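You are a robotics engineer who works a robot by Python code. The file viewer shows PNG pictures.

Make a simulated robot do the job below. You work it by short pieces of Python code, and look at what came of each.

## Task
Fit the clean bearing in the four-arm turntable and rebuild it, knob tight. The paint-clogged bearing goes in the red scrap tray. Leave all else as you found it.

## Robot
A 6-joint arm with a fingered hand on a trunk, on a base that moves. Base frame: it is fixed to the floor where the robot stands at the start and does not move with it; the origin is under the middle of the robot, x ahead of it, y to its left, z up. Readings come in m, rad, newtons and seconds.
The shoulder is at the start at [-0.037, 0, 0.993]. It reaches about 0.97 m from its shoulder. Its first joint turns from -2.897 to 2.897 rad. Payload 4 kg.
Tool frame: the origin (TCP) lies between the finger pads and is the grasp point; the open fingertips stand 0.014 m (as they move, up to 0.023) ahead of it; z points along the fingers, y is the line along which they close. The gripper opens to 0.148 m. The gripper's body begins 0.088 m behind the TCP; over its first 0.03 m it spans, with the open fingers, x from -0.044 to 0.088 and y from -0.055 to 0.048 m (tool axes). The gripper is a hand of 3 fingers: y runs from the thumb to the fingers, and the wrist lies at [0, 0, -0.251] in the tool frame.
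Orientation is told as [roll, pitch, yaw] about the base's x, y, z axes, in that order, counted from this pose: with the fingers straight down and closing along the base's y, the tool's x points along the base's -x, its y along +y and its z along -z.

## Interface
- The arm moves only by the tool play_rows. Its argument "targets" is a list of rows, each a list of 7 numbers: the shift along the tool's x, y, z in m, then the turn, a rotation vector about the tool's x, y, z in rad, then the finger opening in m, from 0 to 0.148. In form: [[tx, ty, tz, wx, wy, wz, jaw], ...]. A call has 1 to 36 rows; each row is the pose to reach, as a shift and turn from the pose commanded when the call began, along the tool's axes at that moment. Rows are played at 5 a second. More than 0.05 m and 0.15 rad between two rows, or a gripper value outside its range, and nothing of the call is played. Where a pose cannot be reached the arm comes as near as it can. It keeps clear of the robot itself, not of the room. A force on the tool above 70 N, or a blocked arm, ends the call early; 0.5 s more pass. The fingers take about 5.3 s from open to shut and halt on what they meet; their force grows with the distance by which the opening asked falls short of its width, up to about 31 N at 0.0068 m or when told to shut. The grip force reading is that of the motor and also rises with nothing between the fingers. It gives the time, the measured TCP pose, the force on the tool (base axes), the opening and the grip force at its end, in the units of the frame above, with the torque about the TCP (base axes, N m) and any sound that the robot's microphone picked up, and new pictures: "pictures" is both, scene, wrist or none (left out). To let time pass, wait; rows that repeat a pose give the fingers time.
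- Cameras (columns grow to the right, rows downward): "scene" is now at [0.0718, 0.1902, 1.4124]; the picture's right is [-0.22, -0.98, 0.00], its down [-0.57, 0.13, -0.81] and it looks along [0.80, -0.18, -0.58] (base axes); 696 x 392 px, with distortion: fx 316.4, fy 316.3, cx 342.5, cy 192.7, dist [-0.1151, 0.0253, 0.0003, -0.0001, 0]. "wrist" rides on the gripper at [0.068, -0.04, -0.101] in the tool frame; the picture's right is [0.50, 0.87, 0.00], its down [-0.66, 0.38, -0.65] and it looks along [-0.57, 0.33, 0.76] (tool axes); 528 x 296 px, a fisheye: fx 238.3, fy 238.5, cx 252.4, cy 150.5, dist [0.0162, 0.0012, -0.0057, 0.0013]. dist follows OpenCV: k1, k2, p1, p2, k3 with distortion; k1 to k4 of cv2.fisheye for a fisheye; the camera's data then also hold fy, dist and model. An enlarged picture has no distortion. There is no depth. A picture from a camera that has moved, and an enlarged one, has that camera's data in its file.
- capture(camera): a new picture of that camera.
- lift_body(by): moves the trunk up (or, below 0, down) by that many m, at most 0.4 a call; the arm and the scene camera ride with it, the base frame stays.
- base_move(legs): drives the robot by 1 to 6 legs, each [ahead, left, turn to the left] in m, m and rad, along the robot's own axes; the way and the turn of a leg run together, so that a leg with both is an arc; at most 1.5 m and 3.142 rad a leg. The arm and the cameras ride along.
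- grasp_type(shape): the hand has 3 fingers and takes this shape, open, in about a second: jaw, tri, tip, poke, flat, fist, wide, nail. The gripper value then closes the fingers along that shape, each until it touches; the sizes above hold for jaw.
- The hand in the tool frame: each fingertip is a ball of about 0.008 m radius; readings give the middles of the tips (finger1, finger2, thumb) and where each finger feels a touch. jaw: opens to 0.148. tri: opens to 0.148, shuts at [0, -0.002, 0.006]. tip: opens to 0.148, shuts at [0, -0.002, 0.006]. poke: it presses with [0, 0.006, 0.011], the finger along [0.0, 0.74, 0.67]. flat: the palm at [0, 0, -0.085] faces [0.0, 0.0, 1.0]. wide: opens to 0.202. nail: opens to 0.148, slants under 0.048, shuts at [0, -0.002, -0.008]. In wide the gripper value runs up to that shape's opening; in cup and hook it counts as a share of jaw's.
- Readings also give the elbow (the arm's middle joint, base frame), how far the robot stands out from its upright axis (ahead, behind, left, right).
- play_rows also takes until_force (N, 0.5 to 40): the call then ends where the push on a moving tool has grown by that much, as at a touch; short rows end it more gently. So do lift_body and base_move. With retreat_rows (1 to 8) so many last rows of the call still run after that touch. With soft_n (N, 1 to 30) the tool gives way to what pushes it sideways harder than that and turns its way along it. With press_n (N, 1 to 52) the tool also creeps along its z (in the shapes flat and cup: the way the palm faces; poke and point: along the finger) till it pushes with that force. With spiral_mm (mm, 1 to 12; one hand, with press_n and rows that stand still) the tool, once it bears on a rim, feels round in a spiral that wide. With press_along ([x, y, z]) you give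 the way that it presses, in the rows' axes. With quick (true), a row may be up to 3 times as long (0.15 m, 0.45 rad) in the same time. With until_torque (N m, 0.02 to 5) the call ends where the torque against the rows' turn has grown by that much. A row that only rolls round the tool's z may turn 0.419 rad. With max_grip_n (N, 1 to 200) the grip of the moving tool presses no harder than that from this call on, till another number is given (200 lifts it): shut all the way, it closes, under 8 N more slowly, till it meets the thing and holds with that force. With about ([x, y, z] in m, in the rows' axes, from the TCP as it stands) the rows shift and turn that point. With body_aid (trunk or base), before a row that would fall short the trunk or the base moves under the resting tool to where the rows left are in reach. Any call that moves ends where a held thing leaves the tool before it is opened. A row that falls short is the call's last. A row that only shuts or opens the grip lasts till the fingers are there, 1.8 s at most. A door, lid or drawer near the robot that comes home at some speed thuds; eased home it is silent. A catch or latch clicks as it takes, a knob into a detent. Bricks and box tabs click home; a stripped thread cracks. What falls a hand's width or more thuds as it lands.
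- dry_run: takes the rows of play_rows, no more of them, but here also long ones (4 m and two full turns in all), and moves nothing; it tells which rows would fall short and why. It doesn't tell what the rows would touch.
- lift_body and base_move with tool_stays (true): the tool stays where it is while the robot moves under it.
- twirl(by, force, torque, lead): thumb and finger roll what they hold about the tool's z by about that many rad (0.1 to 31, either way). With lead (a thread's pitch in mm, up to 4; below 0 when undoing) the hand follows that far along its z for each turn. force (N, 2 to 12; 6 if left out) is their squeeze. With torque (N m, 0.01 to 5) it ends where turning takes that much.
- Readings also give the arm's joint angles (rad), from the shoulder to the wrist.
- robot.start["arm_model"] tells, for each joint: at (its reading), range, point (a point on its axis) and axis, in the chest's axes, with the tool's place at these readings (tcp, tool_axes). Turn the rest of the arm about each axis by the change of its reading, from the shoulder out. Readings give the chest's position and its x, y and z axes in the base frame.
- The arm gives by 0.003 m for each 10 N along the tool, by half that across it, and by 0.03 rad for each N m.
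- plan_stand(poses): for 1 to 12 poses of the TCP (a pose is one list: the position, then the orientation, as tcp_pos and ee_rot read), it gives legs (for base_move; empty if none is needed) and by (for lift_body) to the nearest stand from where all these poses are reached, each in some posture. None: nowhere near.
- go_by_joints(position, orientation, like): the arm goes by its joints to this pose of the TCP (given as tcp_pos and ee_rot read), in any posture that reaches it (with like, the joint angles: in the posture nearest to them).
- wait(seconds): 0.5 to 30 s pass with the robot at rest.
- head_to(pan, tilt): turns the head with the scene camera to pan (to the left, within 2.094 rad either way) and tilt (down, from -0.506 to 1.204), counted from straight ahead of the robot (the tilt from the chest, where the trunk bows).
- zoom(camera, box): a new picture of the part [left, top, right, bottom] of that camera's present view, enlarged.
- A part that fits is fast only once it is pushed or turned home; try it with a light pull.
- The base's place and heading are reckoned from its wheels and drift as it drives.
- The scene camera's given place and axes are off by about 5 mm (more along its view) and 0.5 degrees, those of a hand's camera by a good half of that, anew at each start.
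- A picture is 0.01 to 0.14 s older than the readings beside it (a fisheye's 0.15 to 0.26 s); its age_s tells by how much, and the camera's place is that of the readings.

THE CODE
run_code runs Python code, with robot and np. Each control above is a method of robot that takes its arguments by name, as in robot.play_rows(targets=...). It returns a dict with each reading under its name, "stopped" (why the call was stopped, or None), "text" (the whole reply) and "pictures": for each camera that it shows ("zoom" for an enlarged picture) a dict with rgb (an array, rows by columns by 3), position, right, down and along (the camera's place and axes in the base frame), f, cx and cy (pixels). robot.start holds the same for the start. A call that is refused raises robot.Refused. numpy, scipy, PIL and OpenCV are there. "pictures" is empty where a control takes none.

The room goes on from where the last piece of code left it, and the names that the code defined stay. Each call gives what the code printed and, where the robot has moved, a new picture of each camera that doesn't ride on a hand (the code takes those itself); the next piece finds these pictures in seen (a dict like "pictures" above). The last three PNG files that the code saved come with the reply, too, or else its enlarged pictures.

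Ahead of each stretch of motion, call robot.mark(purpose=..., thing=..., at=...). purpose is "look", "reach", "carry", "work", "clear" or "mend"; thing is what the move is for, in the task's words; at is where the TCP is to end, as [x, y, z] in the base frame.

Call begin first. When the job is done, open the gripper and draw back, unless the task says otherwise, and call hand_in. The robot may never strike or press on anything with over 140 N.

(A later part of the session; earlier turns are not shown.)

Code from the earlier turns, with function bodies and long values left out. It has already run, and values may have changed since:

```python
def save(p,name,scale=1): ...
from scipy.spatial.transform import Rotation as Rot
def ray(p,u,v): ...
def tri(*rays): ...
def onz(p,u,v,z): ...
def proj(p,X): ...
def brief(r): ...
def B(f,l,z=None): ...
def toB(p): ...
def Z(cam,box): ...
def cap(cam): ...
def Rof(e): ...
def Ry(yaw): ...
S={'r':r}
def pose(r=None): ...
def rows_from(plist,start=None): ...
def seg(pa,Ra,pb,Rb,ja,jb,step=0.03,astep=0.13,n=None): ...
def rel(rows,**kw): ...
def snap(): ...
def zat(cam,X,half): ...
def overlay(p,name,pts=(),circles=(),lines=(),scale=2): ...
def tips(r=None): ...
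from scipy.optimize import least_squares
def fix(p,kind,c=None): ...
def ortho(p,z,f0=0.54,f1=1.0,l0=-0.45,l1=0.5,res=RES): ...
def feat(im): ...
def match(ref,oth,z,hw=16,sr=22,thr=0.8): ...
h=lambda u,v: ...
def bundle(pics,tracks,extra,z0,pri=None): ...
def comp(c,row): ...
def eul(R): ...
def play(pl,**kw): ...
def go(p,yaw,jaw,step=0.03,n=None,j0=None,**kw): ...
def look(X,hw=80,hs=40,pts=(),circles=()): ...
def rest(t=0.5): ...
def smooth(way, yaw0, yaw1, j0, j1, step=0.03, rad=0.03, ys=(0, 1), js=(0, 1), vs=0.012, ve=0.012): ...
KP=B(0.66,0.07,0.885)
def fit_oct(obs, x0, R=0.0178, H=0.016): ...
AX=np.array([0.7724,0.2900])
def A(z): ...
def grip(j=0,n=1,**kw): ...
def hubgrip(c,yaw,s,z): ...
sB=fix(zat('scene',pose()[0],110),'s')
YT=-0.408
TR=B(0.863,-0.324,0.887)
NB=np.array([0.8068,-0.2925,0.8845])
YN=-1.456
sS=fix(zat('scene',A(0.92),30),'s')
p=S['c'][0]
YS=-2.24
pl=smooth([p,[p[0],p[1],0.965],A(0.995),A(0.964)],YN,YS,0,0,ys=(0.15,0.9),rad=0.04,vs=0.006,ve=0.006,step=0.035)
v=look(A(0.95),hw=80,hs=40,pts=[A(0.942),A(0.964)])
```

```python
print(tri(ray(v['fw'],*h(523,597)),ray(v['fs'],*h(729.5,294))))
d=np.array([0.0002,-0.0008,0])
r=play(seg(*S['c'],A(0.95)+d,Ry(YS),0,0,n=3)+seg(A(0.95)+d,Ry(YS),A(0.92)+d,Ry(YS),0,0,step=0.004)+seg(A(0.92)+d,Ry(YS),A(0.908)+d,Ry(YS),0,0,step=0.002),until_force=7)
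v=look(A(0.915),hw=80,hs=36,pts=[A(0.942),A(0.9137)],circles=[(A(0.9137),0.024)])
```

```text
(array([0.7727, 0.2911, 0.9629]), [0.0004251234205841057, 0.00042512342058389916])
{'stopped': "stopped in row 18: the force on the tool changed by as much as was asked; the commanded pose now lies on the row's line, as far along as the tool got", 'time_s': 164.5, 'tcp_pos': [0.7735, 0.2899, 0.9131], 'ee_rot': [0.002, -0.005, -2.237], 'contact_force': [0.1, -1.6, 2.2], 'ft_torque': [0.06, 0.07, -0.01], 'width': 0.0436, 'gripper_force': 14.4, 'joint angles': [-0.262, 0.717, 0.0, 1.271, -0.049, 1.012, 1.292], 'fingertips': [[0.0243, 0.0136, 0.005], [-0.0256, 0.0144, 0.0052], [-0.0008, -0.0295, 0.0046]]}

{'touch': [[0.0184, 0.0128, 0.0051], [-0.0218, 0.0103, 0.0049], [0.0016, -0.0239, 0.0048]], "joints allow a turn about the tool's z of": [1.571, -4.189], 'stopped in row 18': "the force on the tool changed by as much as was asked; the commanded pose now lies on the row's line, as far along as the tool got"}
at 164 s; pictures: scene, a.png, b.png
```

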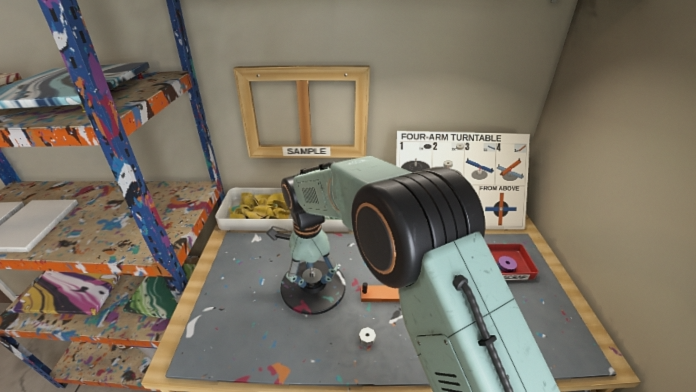

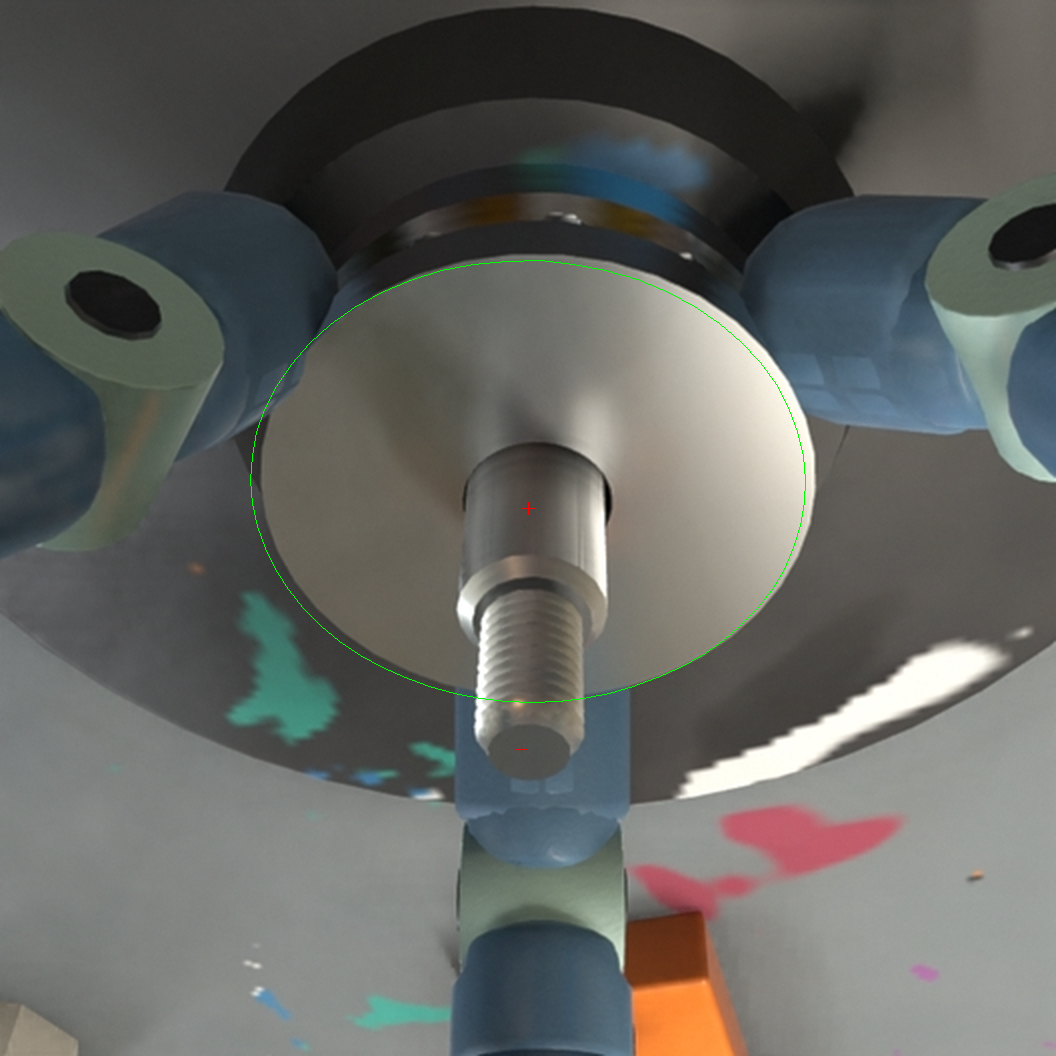

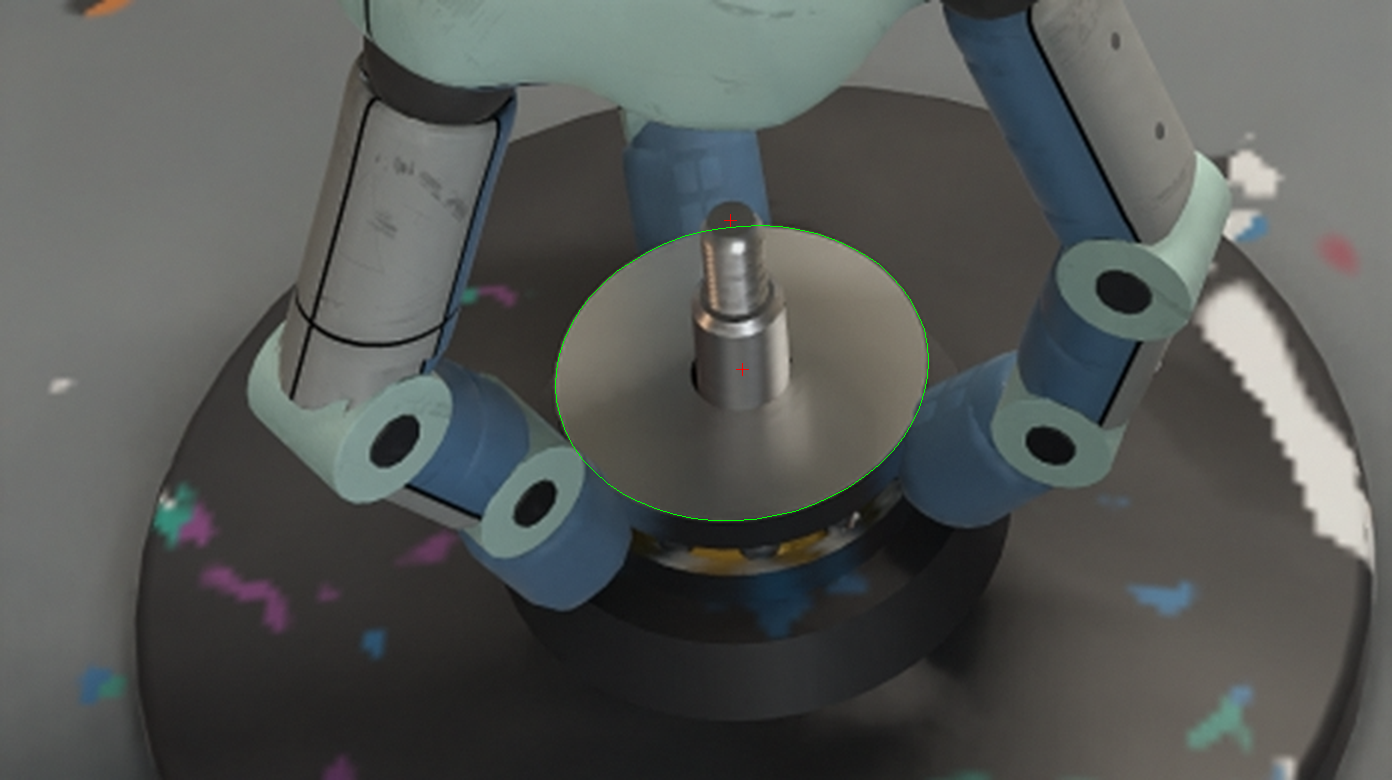

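```python
E=np.array([onz(sB,*h(*uv),0.8818) for uv in [(246,428),(1053,435),(533,110),(651,740)]]);print(np.arctan2(*(E[0]-E[1])[1::-1])-np.pi/2,np.arctan2(*(E[2]-E[3])[1::-1]))
S['c']=(np.array([0.7730,0.2894,0.9131]),Rof([0.002,-0.003,YS]))
robot.mark(purpose='clear',thing='clean bearing',at=A(0.975).tolist())
r=grip(0.06)
YX=0.112+np.pi/4-np.pi
CH=np.array([0.7812,0.0045])
robot.mark(purpose='reach',thing='turntable arms (blue bar with the orange bar on it)',at=hubgrip(CH,YX,0.021,0.884).tolist())
p=S['c'][0];q=hubgrip(CH,YX,0.026,0.908)
pl=smooth([p,[p[0],p[1],0.995],[q[0],q[1],0.96],q],YS,YX,0.06,0.095,rad=0.035,vs=0.008,ve=0.008,step=0.035,js=(0,0.8))
r=play(pl)
v=look([*CH,0.89],hw=125,hs=75,pts=[[t[0],t[1],0.8818] for t in tips()]+[[*CH,0.8818]],circles=[([t[0],t[1],0.8818],.009) for t in tips()])
sS=fix(zat('scene',A(0.92),30),'s');overlay(sS,'c.png',circles=[(A(0.9137),0.024)])
```

```text
0.11625418137430588 0.08229392363572507
{'stopped': None, 'time_s': 165.6, 'tcp_pos': [0.7735, 0.29, 0.9126], 'ee_rot': [0.004, -0.005, -2.237], 'contact_force': [0.0, 0.5, -0.4], 'ft_torque': [-0.03, 0.0, 0.01], 'width': 0.061, 'gripper_force': 0.1, 'joint angles': [-0.262, 0.717, 0.0, 1.271, -0.052, 1.011, 1.293], 'fingertips': [[0.0326, 0.0192, 0.0065], [-0.0333, 0.0188, 0.0064], [0.0, -0.0374, 0.0064]]}
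{'mean force': [0.24, -0.08, 0.7], "joints allow a turn about the tool's z of": [1.571, -4.189]}
{'stopped': None, 'time_s': 169.1, 'tcp_pos': [0.7614, 0.0198, 0.9069], 'ee_rot': [0.001, 0.0, -2.247], 'contact_force': [-0.1, -0.3, -0.6], 'ft_torque': [-0.02, -0.04, 0.01], 'width': 0.0933, 'gripper_force': 0.2, 'joint angles': [0.192, 0.461, 0.0, 1.787, 0.04, 0.744, 0.796], 'fingertips': [[0.0479, 0.0264, 0.007], [-0.0482, 0.0282, 0.0058], [-0.0005, -0.0559, 0.0057]]}
{"joints allow a turn about the tool's z of": [2.094, -3.665]}
at 169 s; pictures: scene, a.png, b.png, c.png
```

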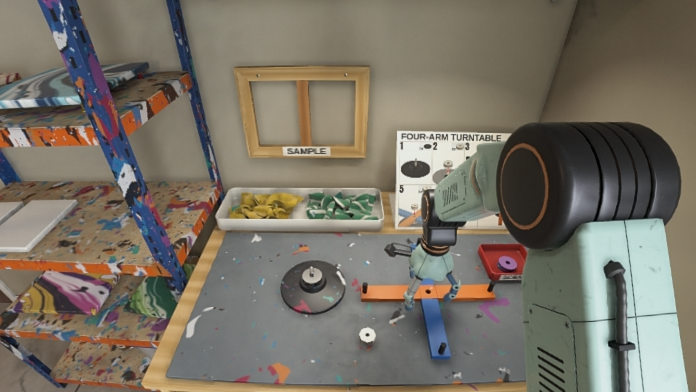

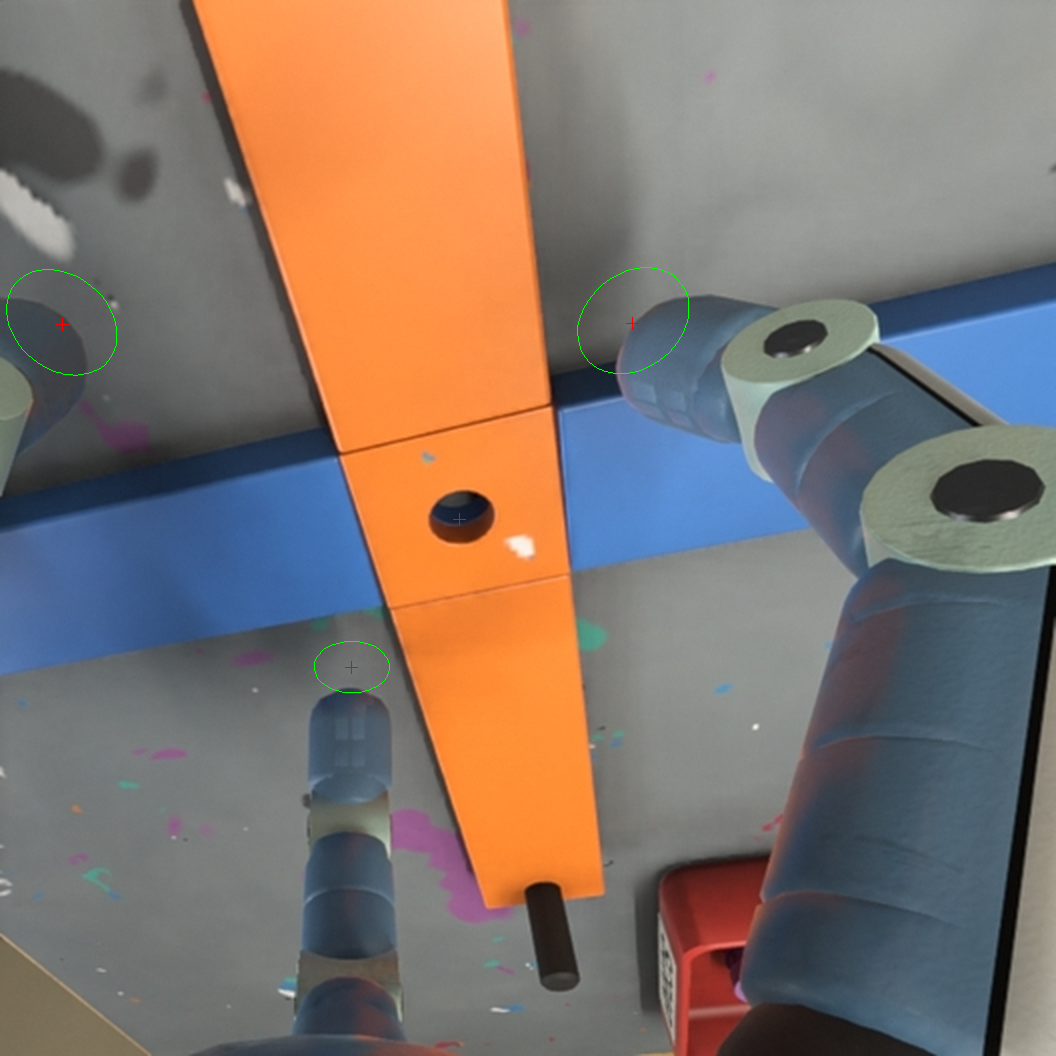

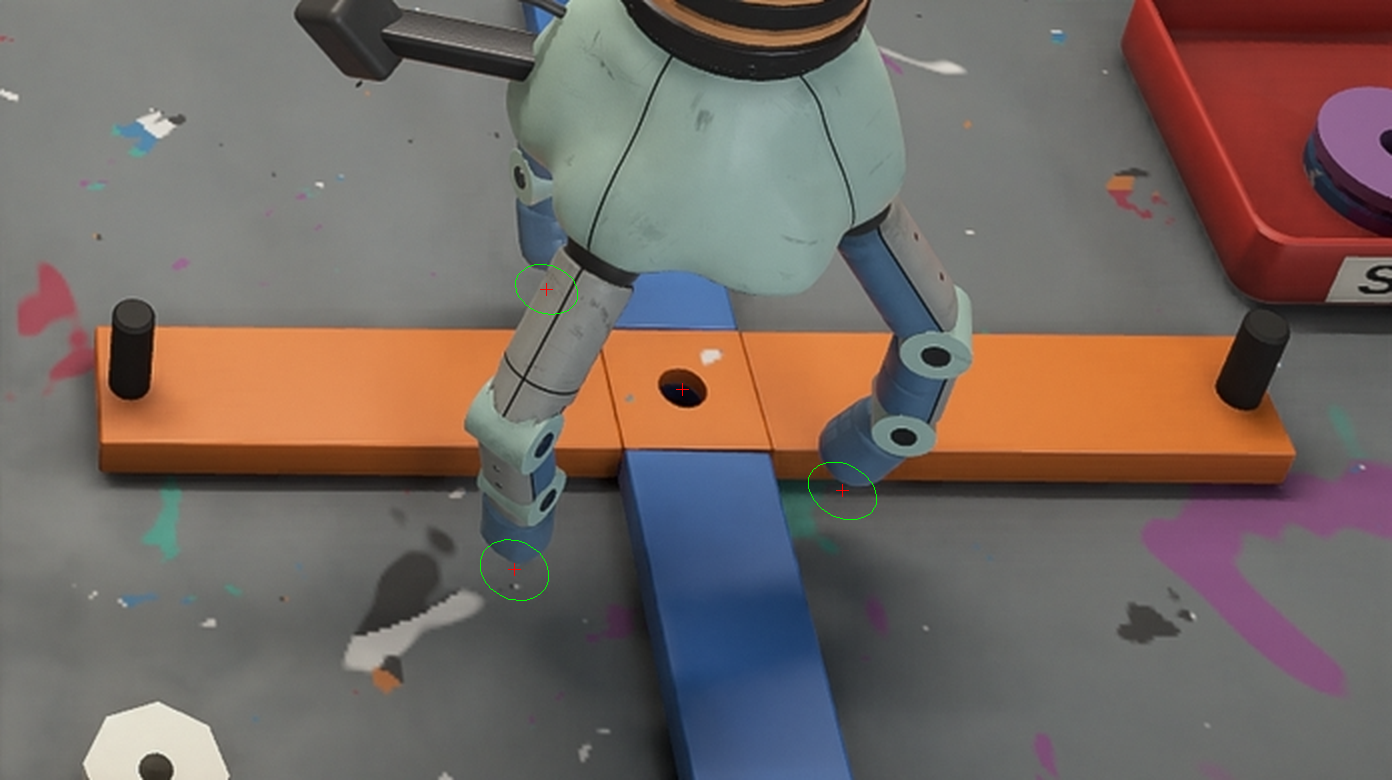

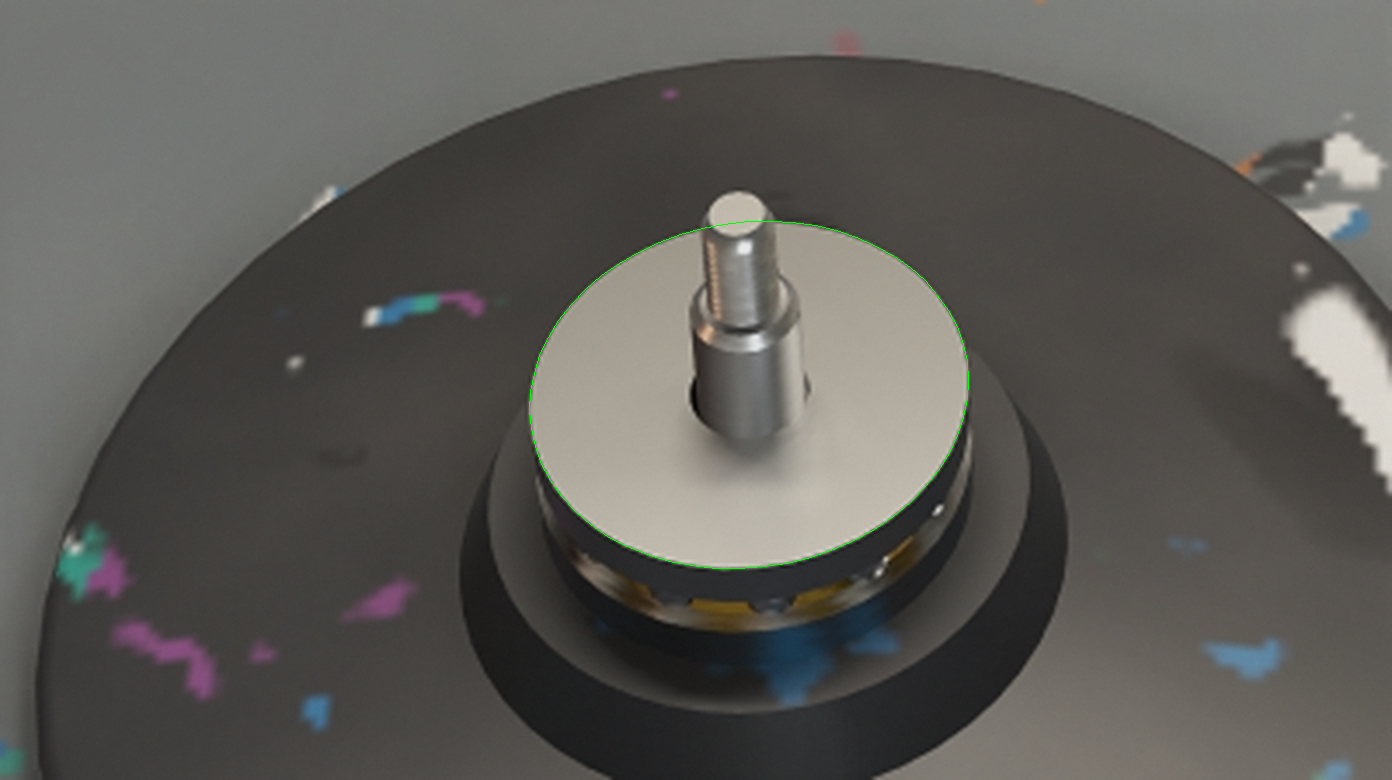

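```python
CH=np.array([0.7816,0.0046])
r=go(hubgrip(CH,YX,0.0215,0.8843),YX,0.093,step=0.006,until_force=4)
r=grip(0,1,max_grip_n=8)
if all(t is not None for t in r.get('touch',[None])): r=grip(0,1,max_grip_n=19)
v=look([*CH,0.885],hw=110,hs=75,pts=list(tips()))
```

```text
{'stopped': "stopped in row 5: the force on the tool changed by as much as was asked; the commanded pose now lies on the row's line, as far along as the tool got", 'time_s': 170.9, 'tcp_pos': [0.7638, 0.0181, 0.8838], 'ee_rot': [0.001, 0.0, -2.247], 'contact_force': [0.4, 0.0, -0.6], 'ft_torque': [-0.01, -0.01, -0.01], 'width': 0.0934, 'gripper_force': 0.1, 'joint angles': [0.195, 0.508, 0.0, 1.784, 0.044, 0.698, 0.789], 'fingertips': [[0.0463, 0.0283, 0.0059], [-0.0476, 0.0269, 0.0057], [-0.0005, -0.0559, 0.0057]]}

{'touch': [[0.0495, 0.0256, 0.0148], None, None], "joints allow a turn about the tool's z of": [2.094, -3.665], 'stopped in row 5': "the force on the tool changed by as much as was asked; the commanded pose now lies on the row's line, as far along as the tool got"}
{'stopped': None, 'time_s': 174.6, 'tcp_pos': [0.7641, 0.0179, 0.8837], 'ee_rot': [0.003, 0.0, -2.247], 'contact_force': [0.1, -1.2, 0.8], 'ft_torque': [-0.01, -0.05, 0.0], 'width': 0.045, 'gripper_force': 8.0, 'joint angles': [0.195, 0.508, 0.0, 1.784, 0.044, 0.698, 0.789], 'fingertips': [[0.0356, 0.0209, 0.0047], [-0.0378, 0.0206, 0.0051], [0.0001, -0.0159, 0.0053]]}
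{'mean force': [-0.44, -0.22, 0.97], 'touch': [[0.033, 0.0183, 0.0071], [-0.0335, 0.0188, 0.0059], [0.0021, -0.0121, 0.0055]], "joints allow a turn about the tool's z of": [2.094, -3.665]}
{'stopped': None, 'time_s': 175.2, 'tcp_pos': [0.7641, 0.018, 0.8835], 'ee_rot': [0.003, 0.0, -2.247], 'contact_force': [0.1, -0.6, 1.1], 'ft_torque': [-0.06, -0.06, -0.02], 'width': 0.0442, 'gripper_force': 19.0, 'joint angles': [0.195, 0.508, 0.0, 1.784, 0.042, 0.696, 0.791], 'fingertips': [[0.0356, 0.0199, 0.0051], [-0.0356, 0.0198, 0.0052], [-0.0007, -0.0153, 0.0052]]}
{'mean force': [0.66, -0.67, 0.1], 'touch': [[0.0317, 0.018, 0.0066], [-0.0329, 0.0178, 0.006], [0.0016, -0.0107, 0.0043]], "joints allow a turn about the tool's z of": [2.094, -3.665]}
at 175 s; pictures: scene, a.png, b.png
```

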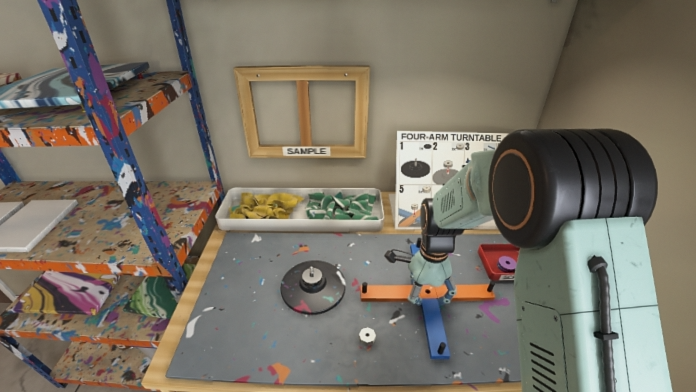

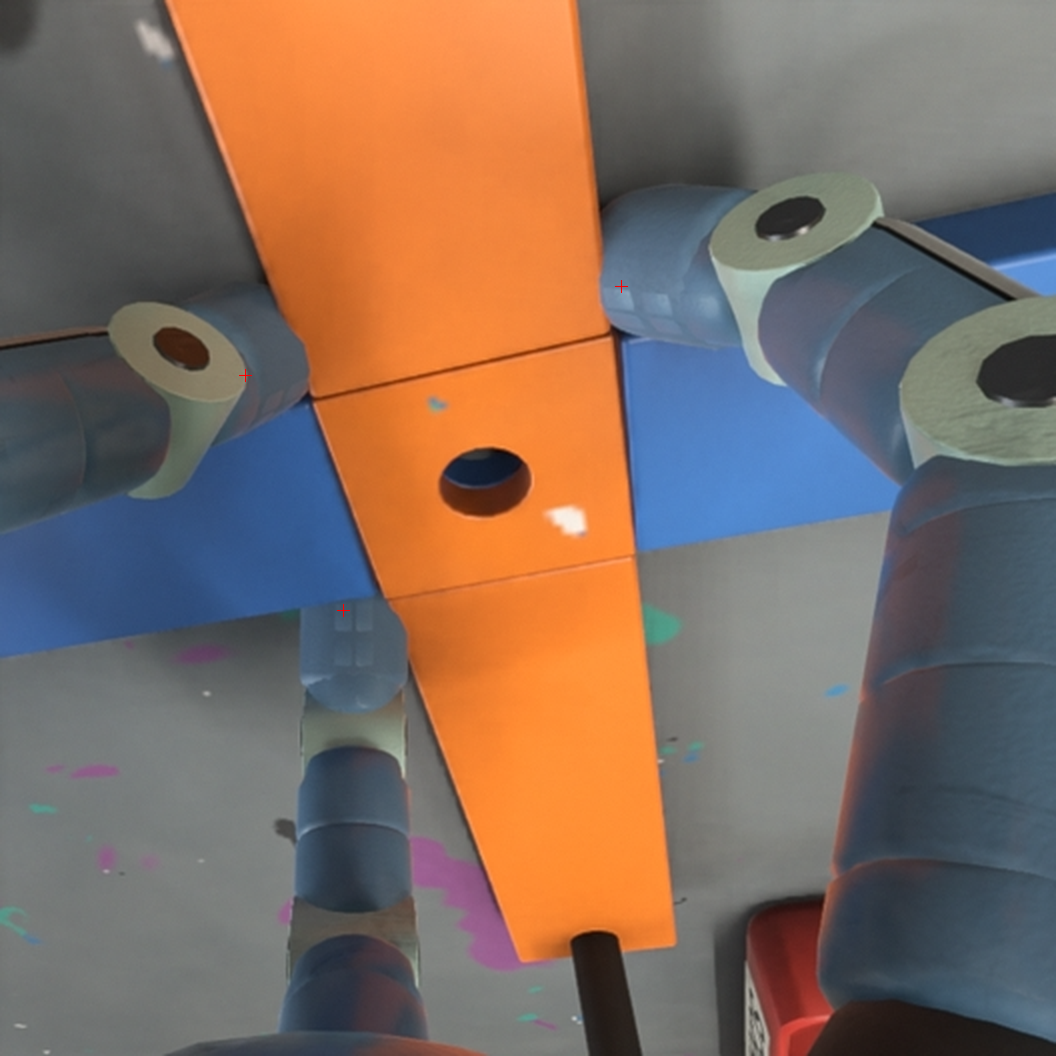

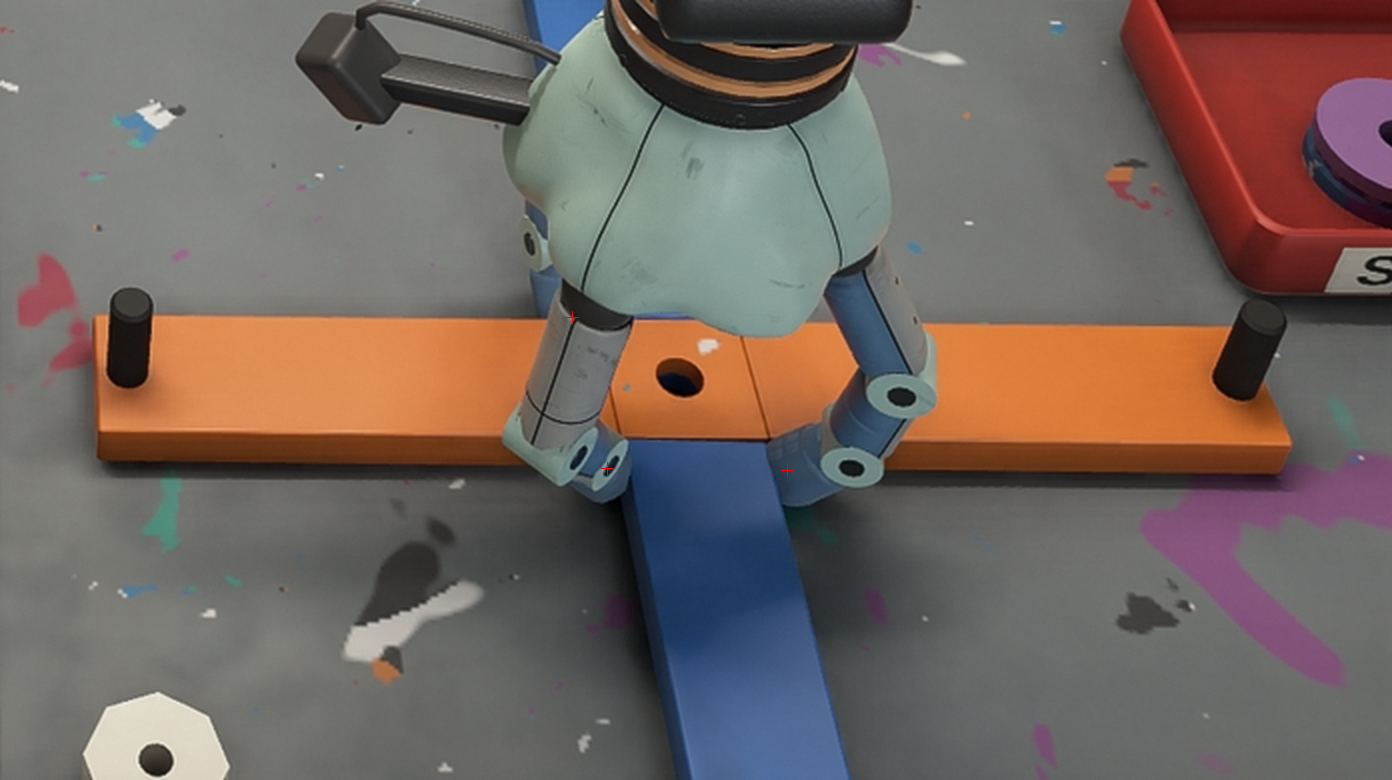

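```python
X,e=tri(ray(v['fw'],*h(486,482)),ray(v['fs'],*h(680,377)));p,R=pose();print(X,e,R.T@(X-p))
S['c']=(np.array([0.7645,0.0180,0.8840]),Ry(YX))
YX2=YX+0.012
q=hubgrip(AX,YX2,0.0212,0.965)
robot.mark(purpose='carry',thing='turntable arms (blue bar with the orange bar on it)',at=[q[0],q[1],0.9285])
p=S['c'][0]
pl=smooth([p,[p[0],p[1],0.985],[q[0],q[1],0.99],q],YX,YX2,0,0,rad=0.035,vs=0.004,ve=0.005,step=0.022)
r=play(pl)
v=look(A(0.96),hw=110,hs=40,pts=[A(0.942),A(0.962)])
sS=fix(zat('scene',A(0.96)+[-.02,0,0],115),'s');overlay(sS,'c.png')
```

```text
[0.783  0.0048 0.8806] [0.00018352659687588898, 0.00018352659687581564] [0.0016 0.023  0.003 ]
{'stopped': None, 'time_s': 179.9, 'tcp_pos': [0.7557, 0.3027, 0.9649], 'ee_rot': [-0.001, -0.001, -2.238], 'contact_force': [0.1, 0.3, -3.2], 'ft_torque': [0.06, 0.07, 0.04], 'width': 0.0441, 'gripper_force': 19.0, 'joint angles': [-0.298, 0.634, 0.0, 1.272, -0.051, 1.093, 1.325], 'fingertips': [[0.0357, 0.0209, 0.0045], [-0.0356, 0.0198, 0.0052], [-0.0007, -0.0153, 0.0052]]}
{'touch': [[0.032, 0.0177, 0.0044], [-0.0326, 0.0184, 0.005], [0.001, -0.0107, 0.0047]], "joints allow a turn about the tool's z of": [1.571, -4.189]}
at 180 s; pictures: scene, a.png, b.png, c.png
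```

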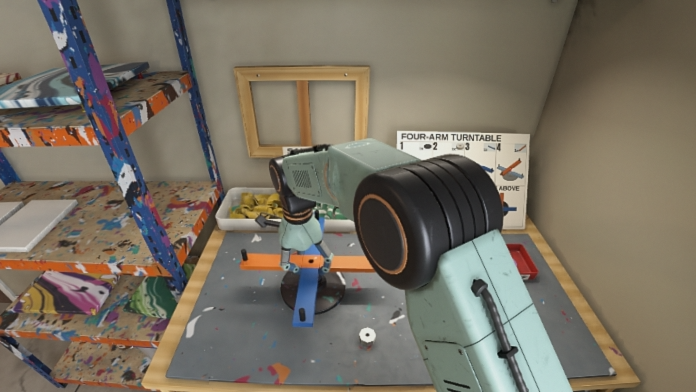

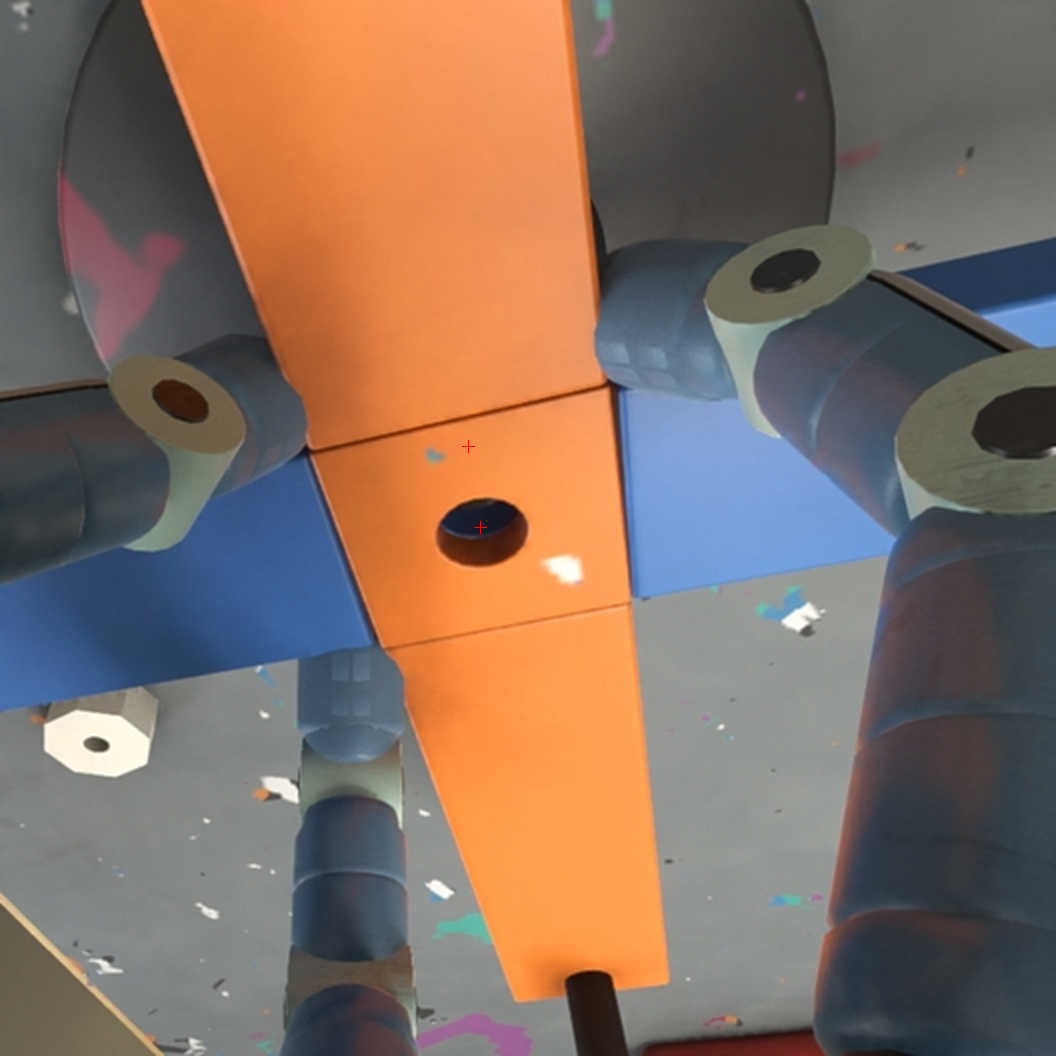

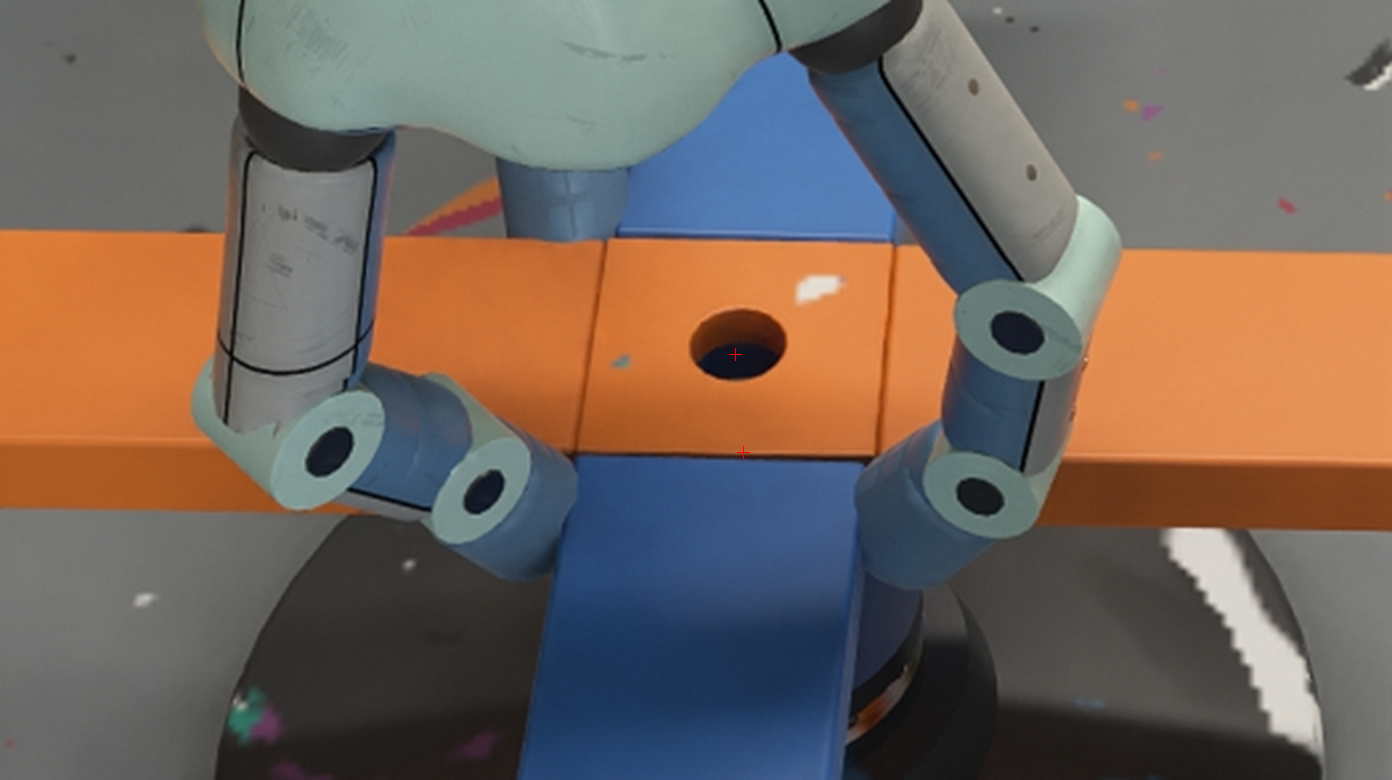

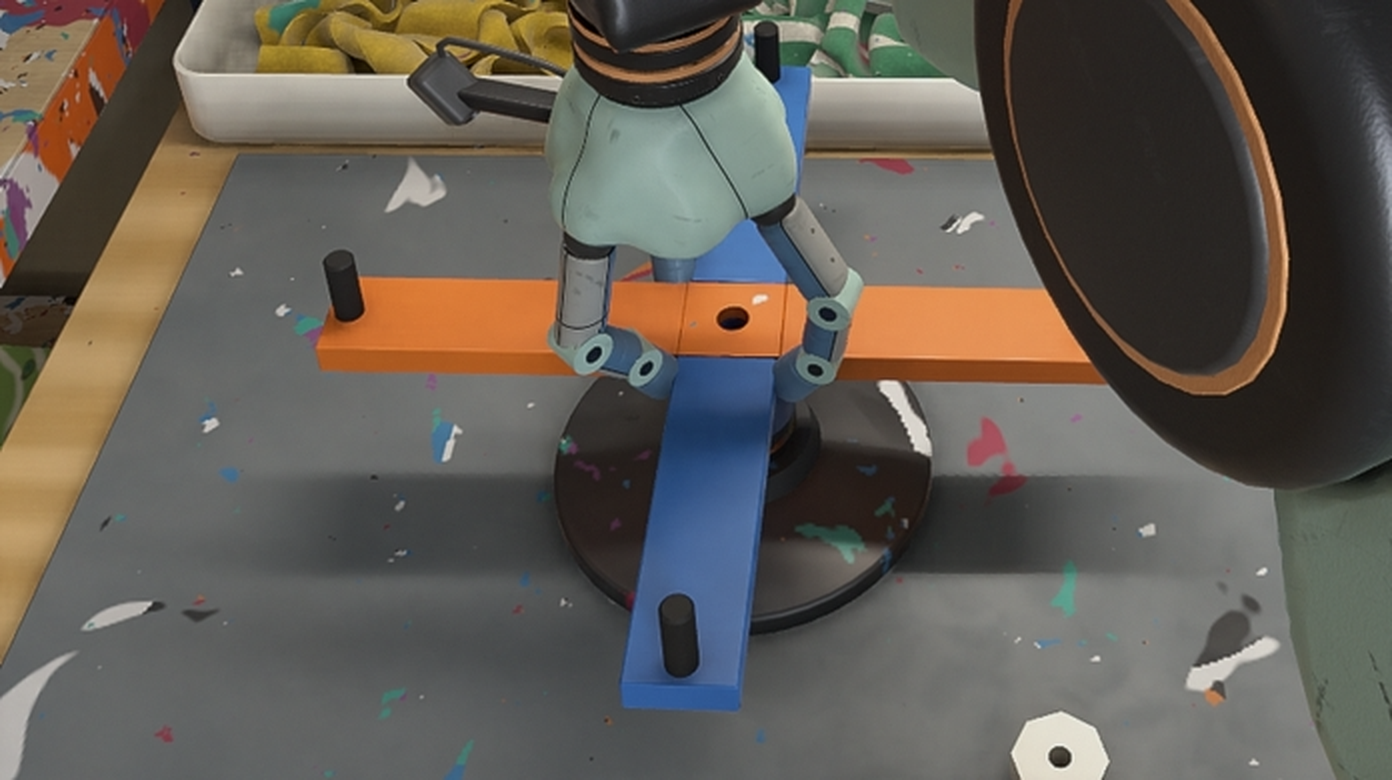

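```python
print(tri(ray(v['fw'],*h(482,532)),ray(v['fs'],*h(738.5,344))))
def fit_cross(obs,x0):
    def res(x):
        Rm=Rot.from_rotvec([x[3],x[4],0])*Rot.from_euler('z',x[5])
        return np.concatenate([proj(p,x[:3]+Rm.apply(P))[0]-np.array(h(*uv)) for p,uv,P in obs])
    s=least_squares(res,np.r_[x0,0,0,0.115],x_scale=[.001]*3+[.01]*3);return s.x,s.fun.round(1)
W=0.0193;N=0.020;Lh=0.1632
a,b=v['fw'],v['fs']
obs=[(a,(482,532),[0,0,0]),(a,(311,451),[-W,N,0]),(a,(609,385),[W,N,0]),(a,(631,603),[W,-N,0]),(a,(383,648),[-W,-N,0]),(a,(514,1000),[-W,-Lh,0]),(a,(669,982),[W,-Lh,0]),
(b,(738.5,344),[0,0,0]),(b,(606,239),[W,N,0]),(b,(894,244),[W,-N,0]),(b,(879,458),[-W,-N,0]),(b,(577,453),[-W,N,0]),
(sS,(317,346),[-W,Lh,0]),(sS,(622,681),[-Lh,W,0]),(sS,(741,683),[-Lh,-W,0]),(sS,(811,69),[Lh,-W,0])]
xc,e=fit_cross(obs,A(0.963));print(xc,e)
```

```text
(array([0.7728, 0.2898, 0.9633]), [0.0003624347905970272, 0.0003624347905972521])
[0.7728 0.2898 0.9632 0.017  0.0207 0.1135] [ 1.1  0.5  2.7  1.1  0.3  1.6 -1.  -0.6  1.3 -0.5 -0.8  0.9 -2.6  0.7
 -0.7  1.3  1.5  1.5 -1.5  2.3 -4.  -1.1 -0.3 -2.   0.9 -0.3  3.4  0.7
  1.8  1.  -3.  -0.5]
at 180 s; pictures: none, as the robot has not moved
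```

```python
p,R=S['c'];Q=Rot.from_rotvec([-xc[3],-xc[4],0]).as_matrix()
R2=Q@R;off=Q@(p-xc[:3])
def P(z): return A(z)+off
r=play(seg(p,R,P(0.955),R2,0,0,n=2)+seg(P(0.955),R2,P(0.943),R2,0,0,step=0.004)+seg(P(0.943),R2,P(0.922),R2,0,0,step=0.0022),until_force=9)
v=look(A(0.93),hw=110,hs=40,pts=[A(0.942),A(0.9268)])
```

```text
{'stopped': None, 'time_s': 183.4, 'tcp_pos': [0.7547, 0.3035, 0.9261], 'ee_rot': [0.03, 0.006, -2.231], 'contact_force': [0.5, 0.3, 6.2], 'ft_torque': [-0.04, 0.07, -0.03], 'width': 0.0443, 'gripper_force': 18.8, 'joint angles': [-0.309, 0.67, 0.0, 1.321, -0.091, 0.993, 1.353], 'fingertips': [[0.0357, 0.0209, 0.0045], [-0.0359, 0.0209, 0.0052], [0.0007, -0.0155, 0.0034]]}
{'touch': [[0.032, 0.0188, 0.0045], [-0.0333, 0.0193, 0.0053], [0.0004, -0.0106, 0.0039]], "joints allow a turn about the tool's z of": [1.571, -4.363]}
at 183 s; pictures: scene, a.png, b.png
```

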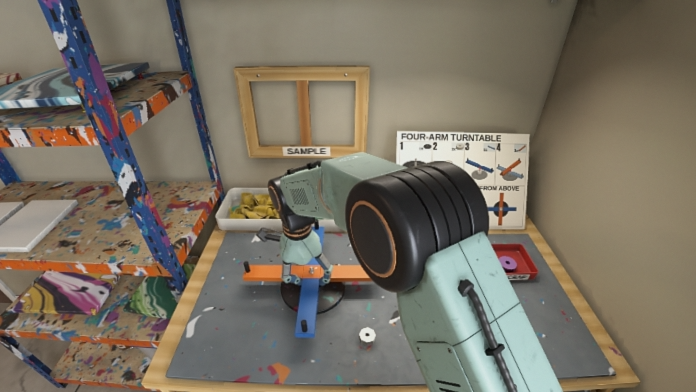

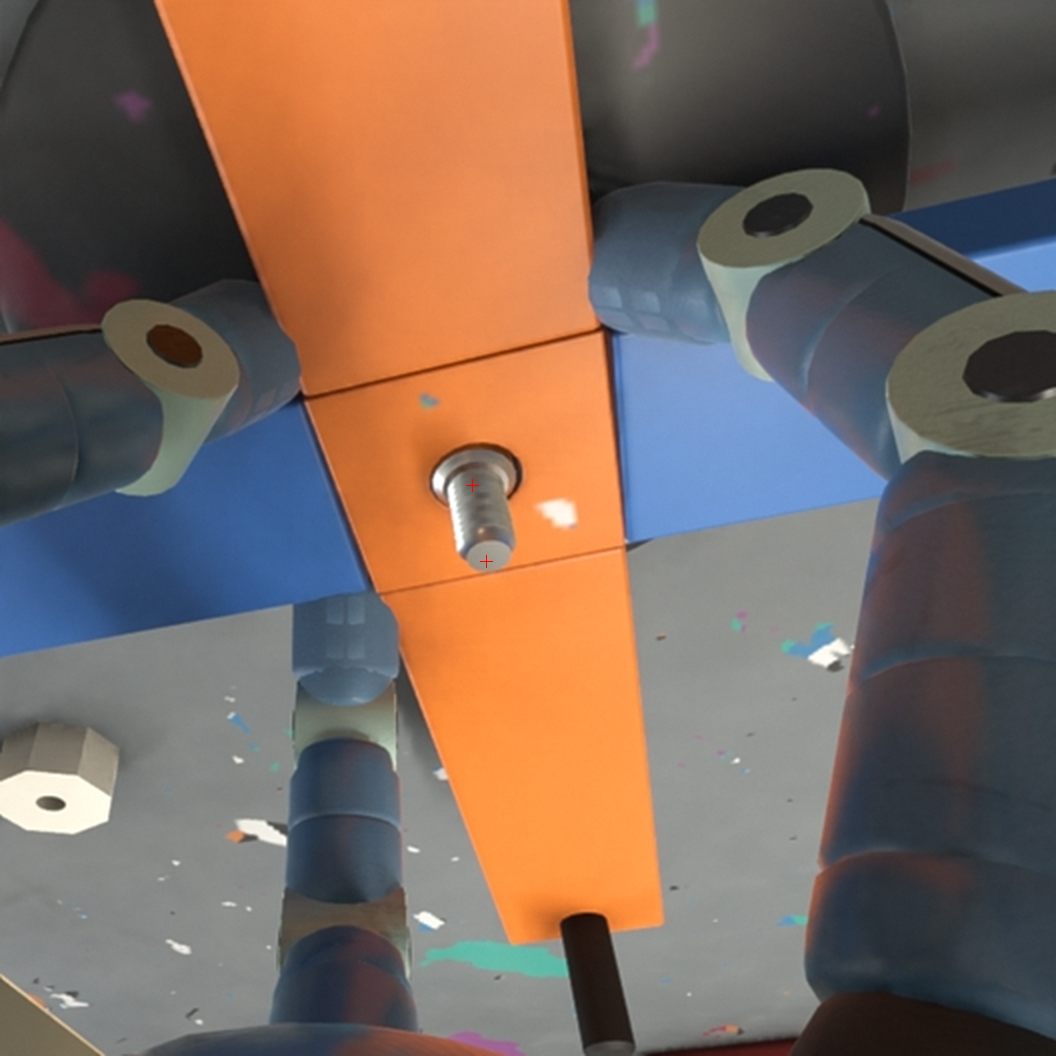

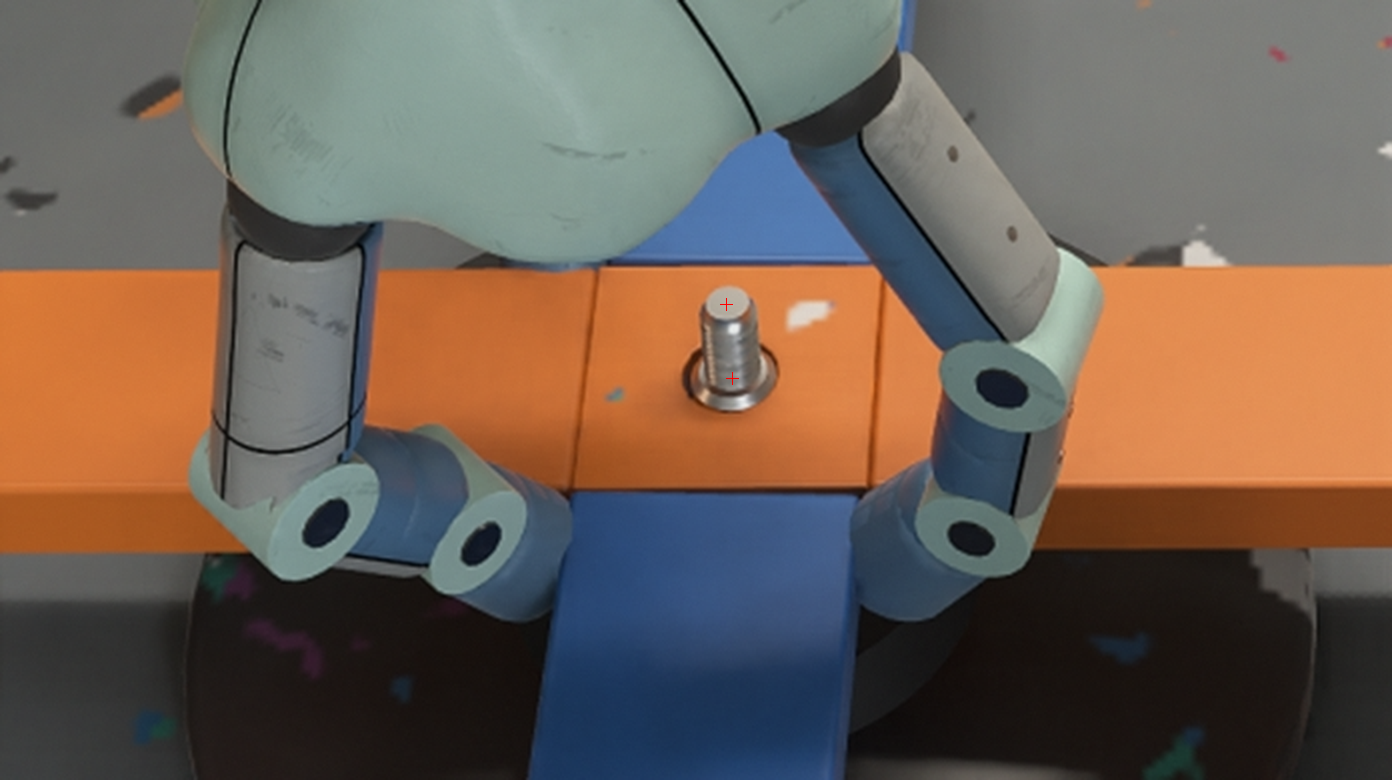

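```python
sK=fix(zat('scene',KP,20),'s');overlay(sK,'c.png',pts=[KP])
KQ=onz(sS,*h(1059.5,757),0.8848);print(KQ)
print([np.degrees(np.arctan2(*(onz(sS,*h(*uv),0.8848)-KQ)[1::-1]))%45 for uv in [(1061,711),(1094,724),(1109,756),(1012,756),(1027,723)]])
robot.mark(purpose='clear',thing='turntable arms (blue bar with the orange bar on it)',at=(S['c'][0]+[0,0,.06]).tolist())
p,R=S['c'];p=p+[0,0,0.003]
r=play([(p,R,0.05),(p,R,0.092)])
YK=-0.33
robot.mark(purpose='reach',thing='turntable knob',at=KQ.tolist())
pl=smooth([p,[p[0],p[1],0.985],[KQ[0],KQ[1],0.975],[KQ[0],KQ[1],0.91]],YX2,YK,0.092,0.058,ys=(0.13,0.88),js=(0.2,0.85),rad=0.03,vs=0.007,ve=0.008)
pl=[(a,Rot.from_rotvec(-xc[3:5].tolist()[0]*np.array([1,0,0])*max(0,1-i/6)-xc[4]*np.array([0,1,0])*max(0,1-i/6)).as_matrix()@b,c) for i,(a,b,c) in enumerate(pl)]
r=play(pl)
v=look(KQ+[0,0,.01],hw=100,hs=100,pts=[[t[0],t[1],0.8848] for t in tips()]+[[*pose()[0][:2],0.8848]],circles=[([t[0],t[1],0.8848],.009) for t in tips()])
```

```text
[0.6481 0.1455 0.8848]
[np.float64(1.6640755324538972), np.float64(5.451216264677825), np.float64(8.447555277274688), np.float64(5.971456274155869), np.float64(2.4669306066270877)]
{'stopped': None, 'time_s': 185.3, 'tcp_pos': [0.7552, 0.303, 0.9262], 'ee_rot': [0.026, -0.001, -2.231], 'contact_force': [-1.1, 0.7, 0.3], 'ft_torque': [0.02, 0.0, 0.01], 'width': 0.0963, 'gripper_force': 0.0, 'joint angles': [-0.307, 0.674, 0.0, 1.314, -0.084, 1.002, 1.349], 'fingertips': [[0.0458, 0.027, 0.0055], [-0.0468, 0.0269, 0.006], [0.0006, -0.0542, 0.0054]]}
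{"joints allow a turn about the tool's z of": [1.571, -4.363]}
{'stopped': None, 'time_s': 189.7, 'tcp_pos': [0.6483, 0.1463, 0.91], 'ee_rot': [0.003, -0.002, -0.328], 'contact_force': [-0.3, -0.2, 0.5], 'ft_torque': [0.02, 0.0, 0.0], 'width': 0.0575, 'gripper_force': 0.0, 'joint angles': [-0.147, 0.321, 0.0, 2.037, -0.04, 0.63, -0.726], 'fingertips': [[0.0319, 0.0178, 0.0064], [-0.0324, 0.0196, 0.0059], [-0.0002, -0.0369, 0.0048]]}
{"joints allow a turn about the tool's z of": [3.665, -2.269]}
at 190 s; pictures: scene, c.png, a.png, b.png
```

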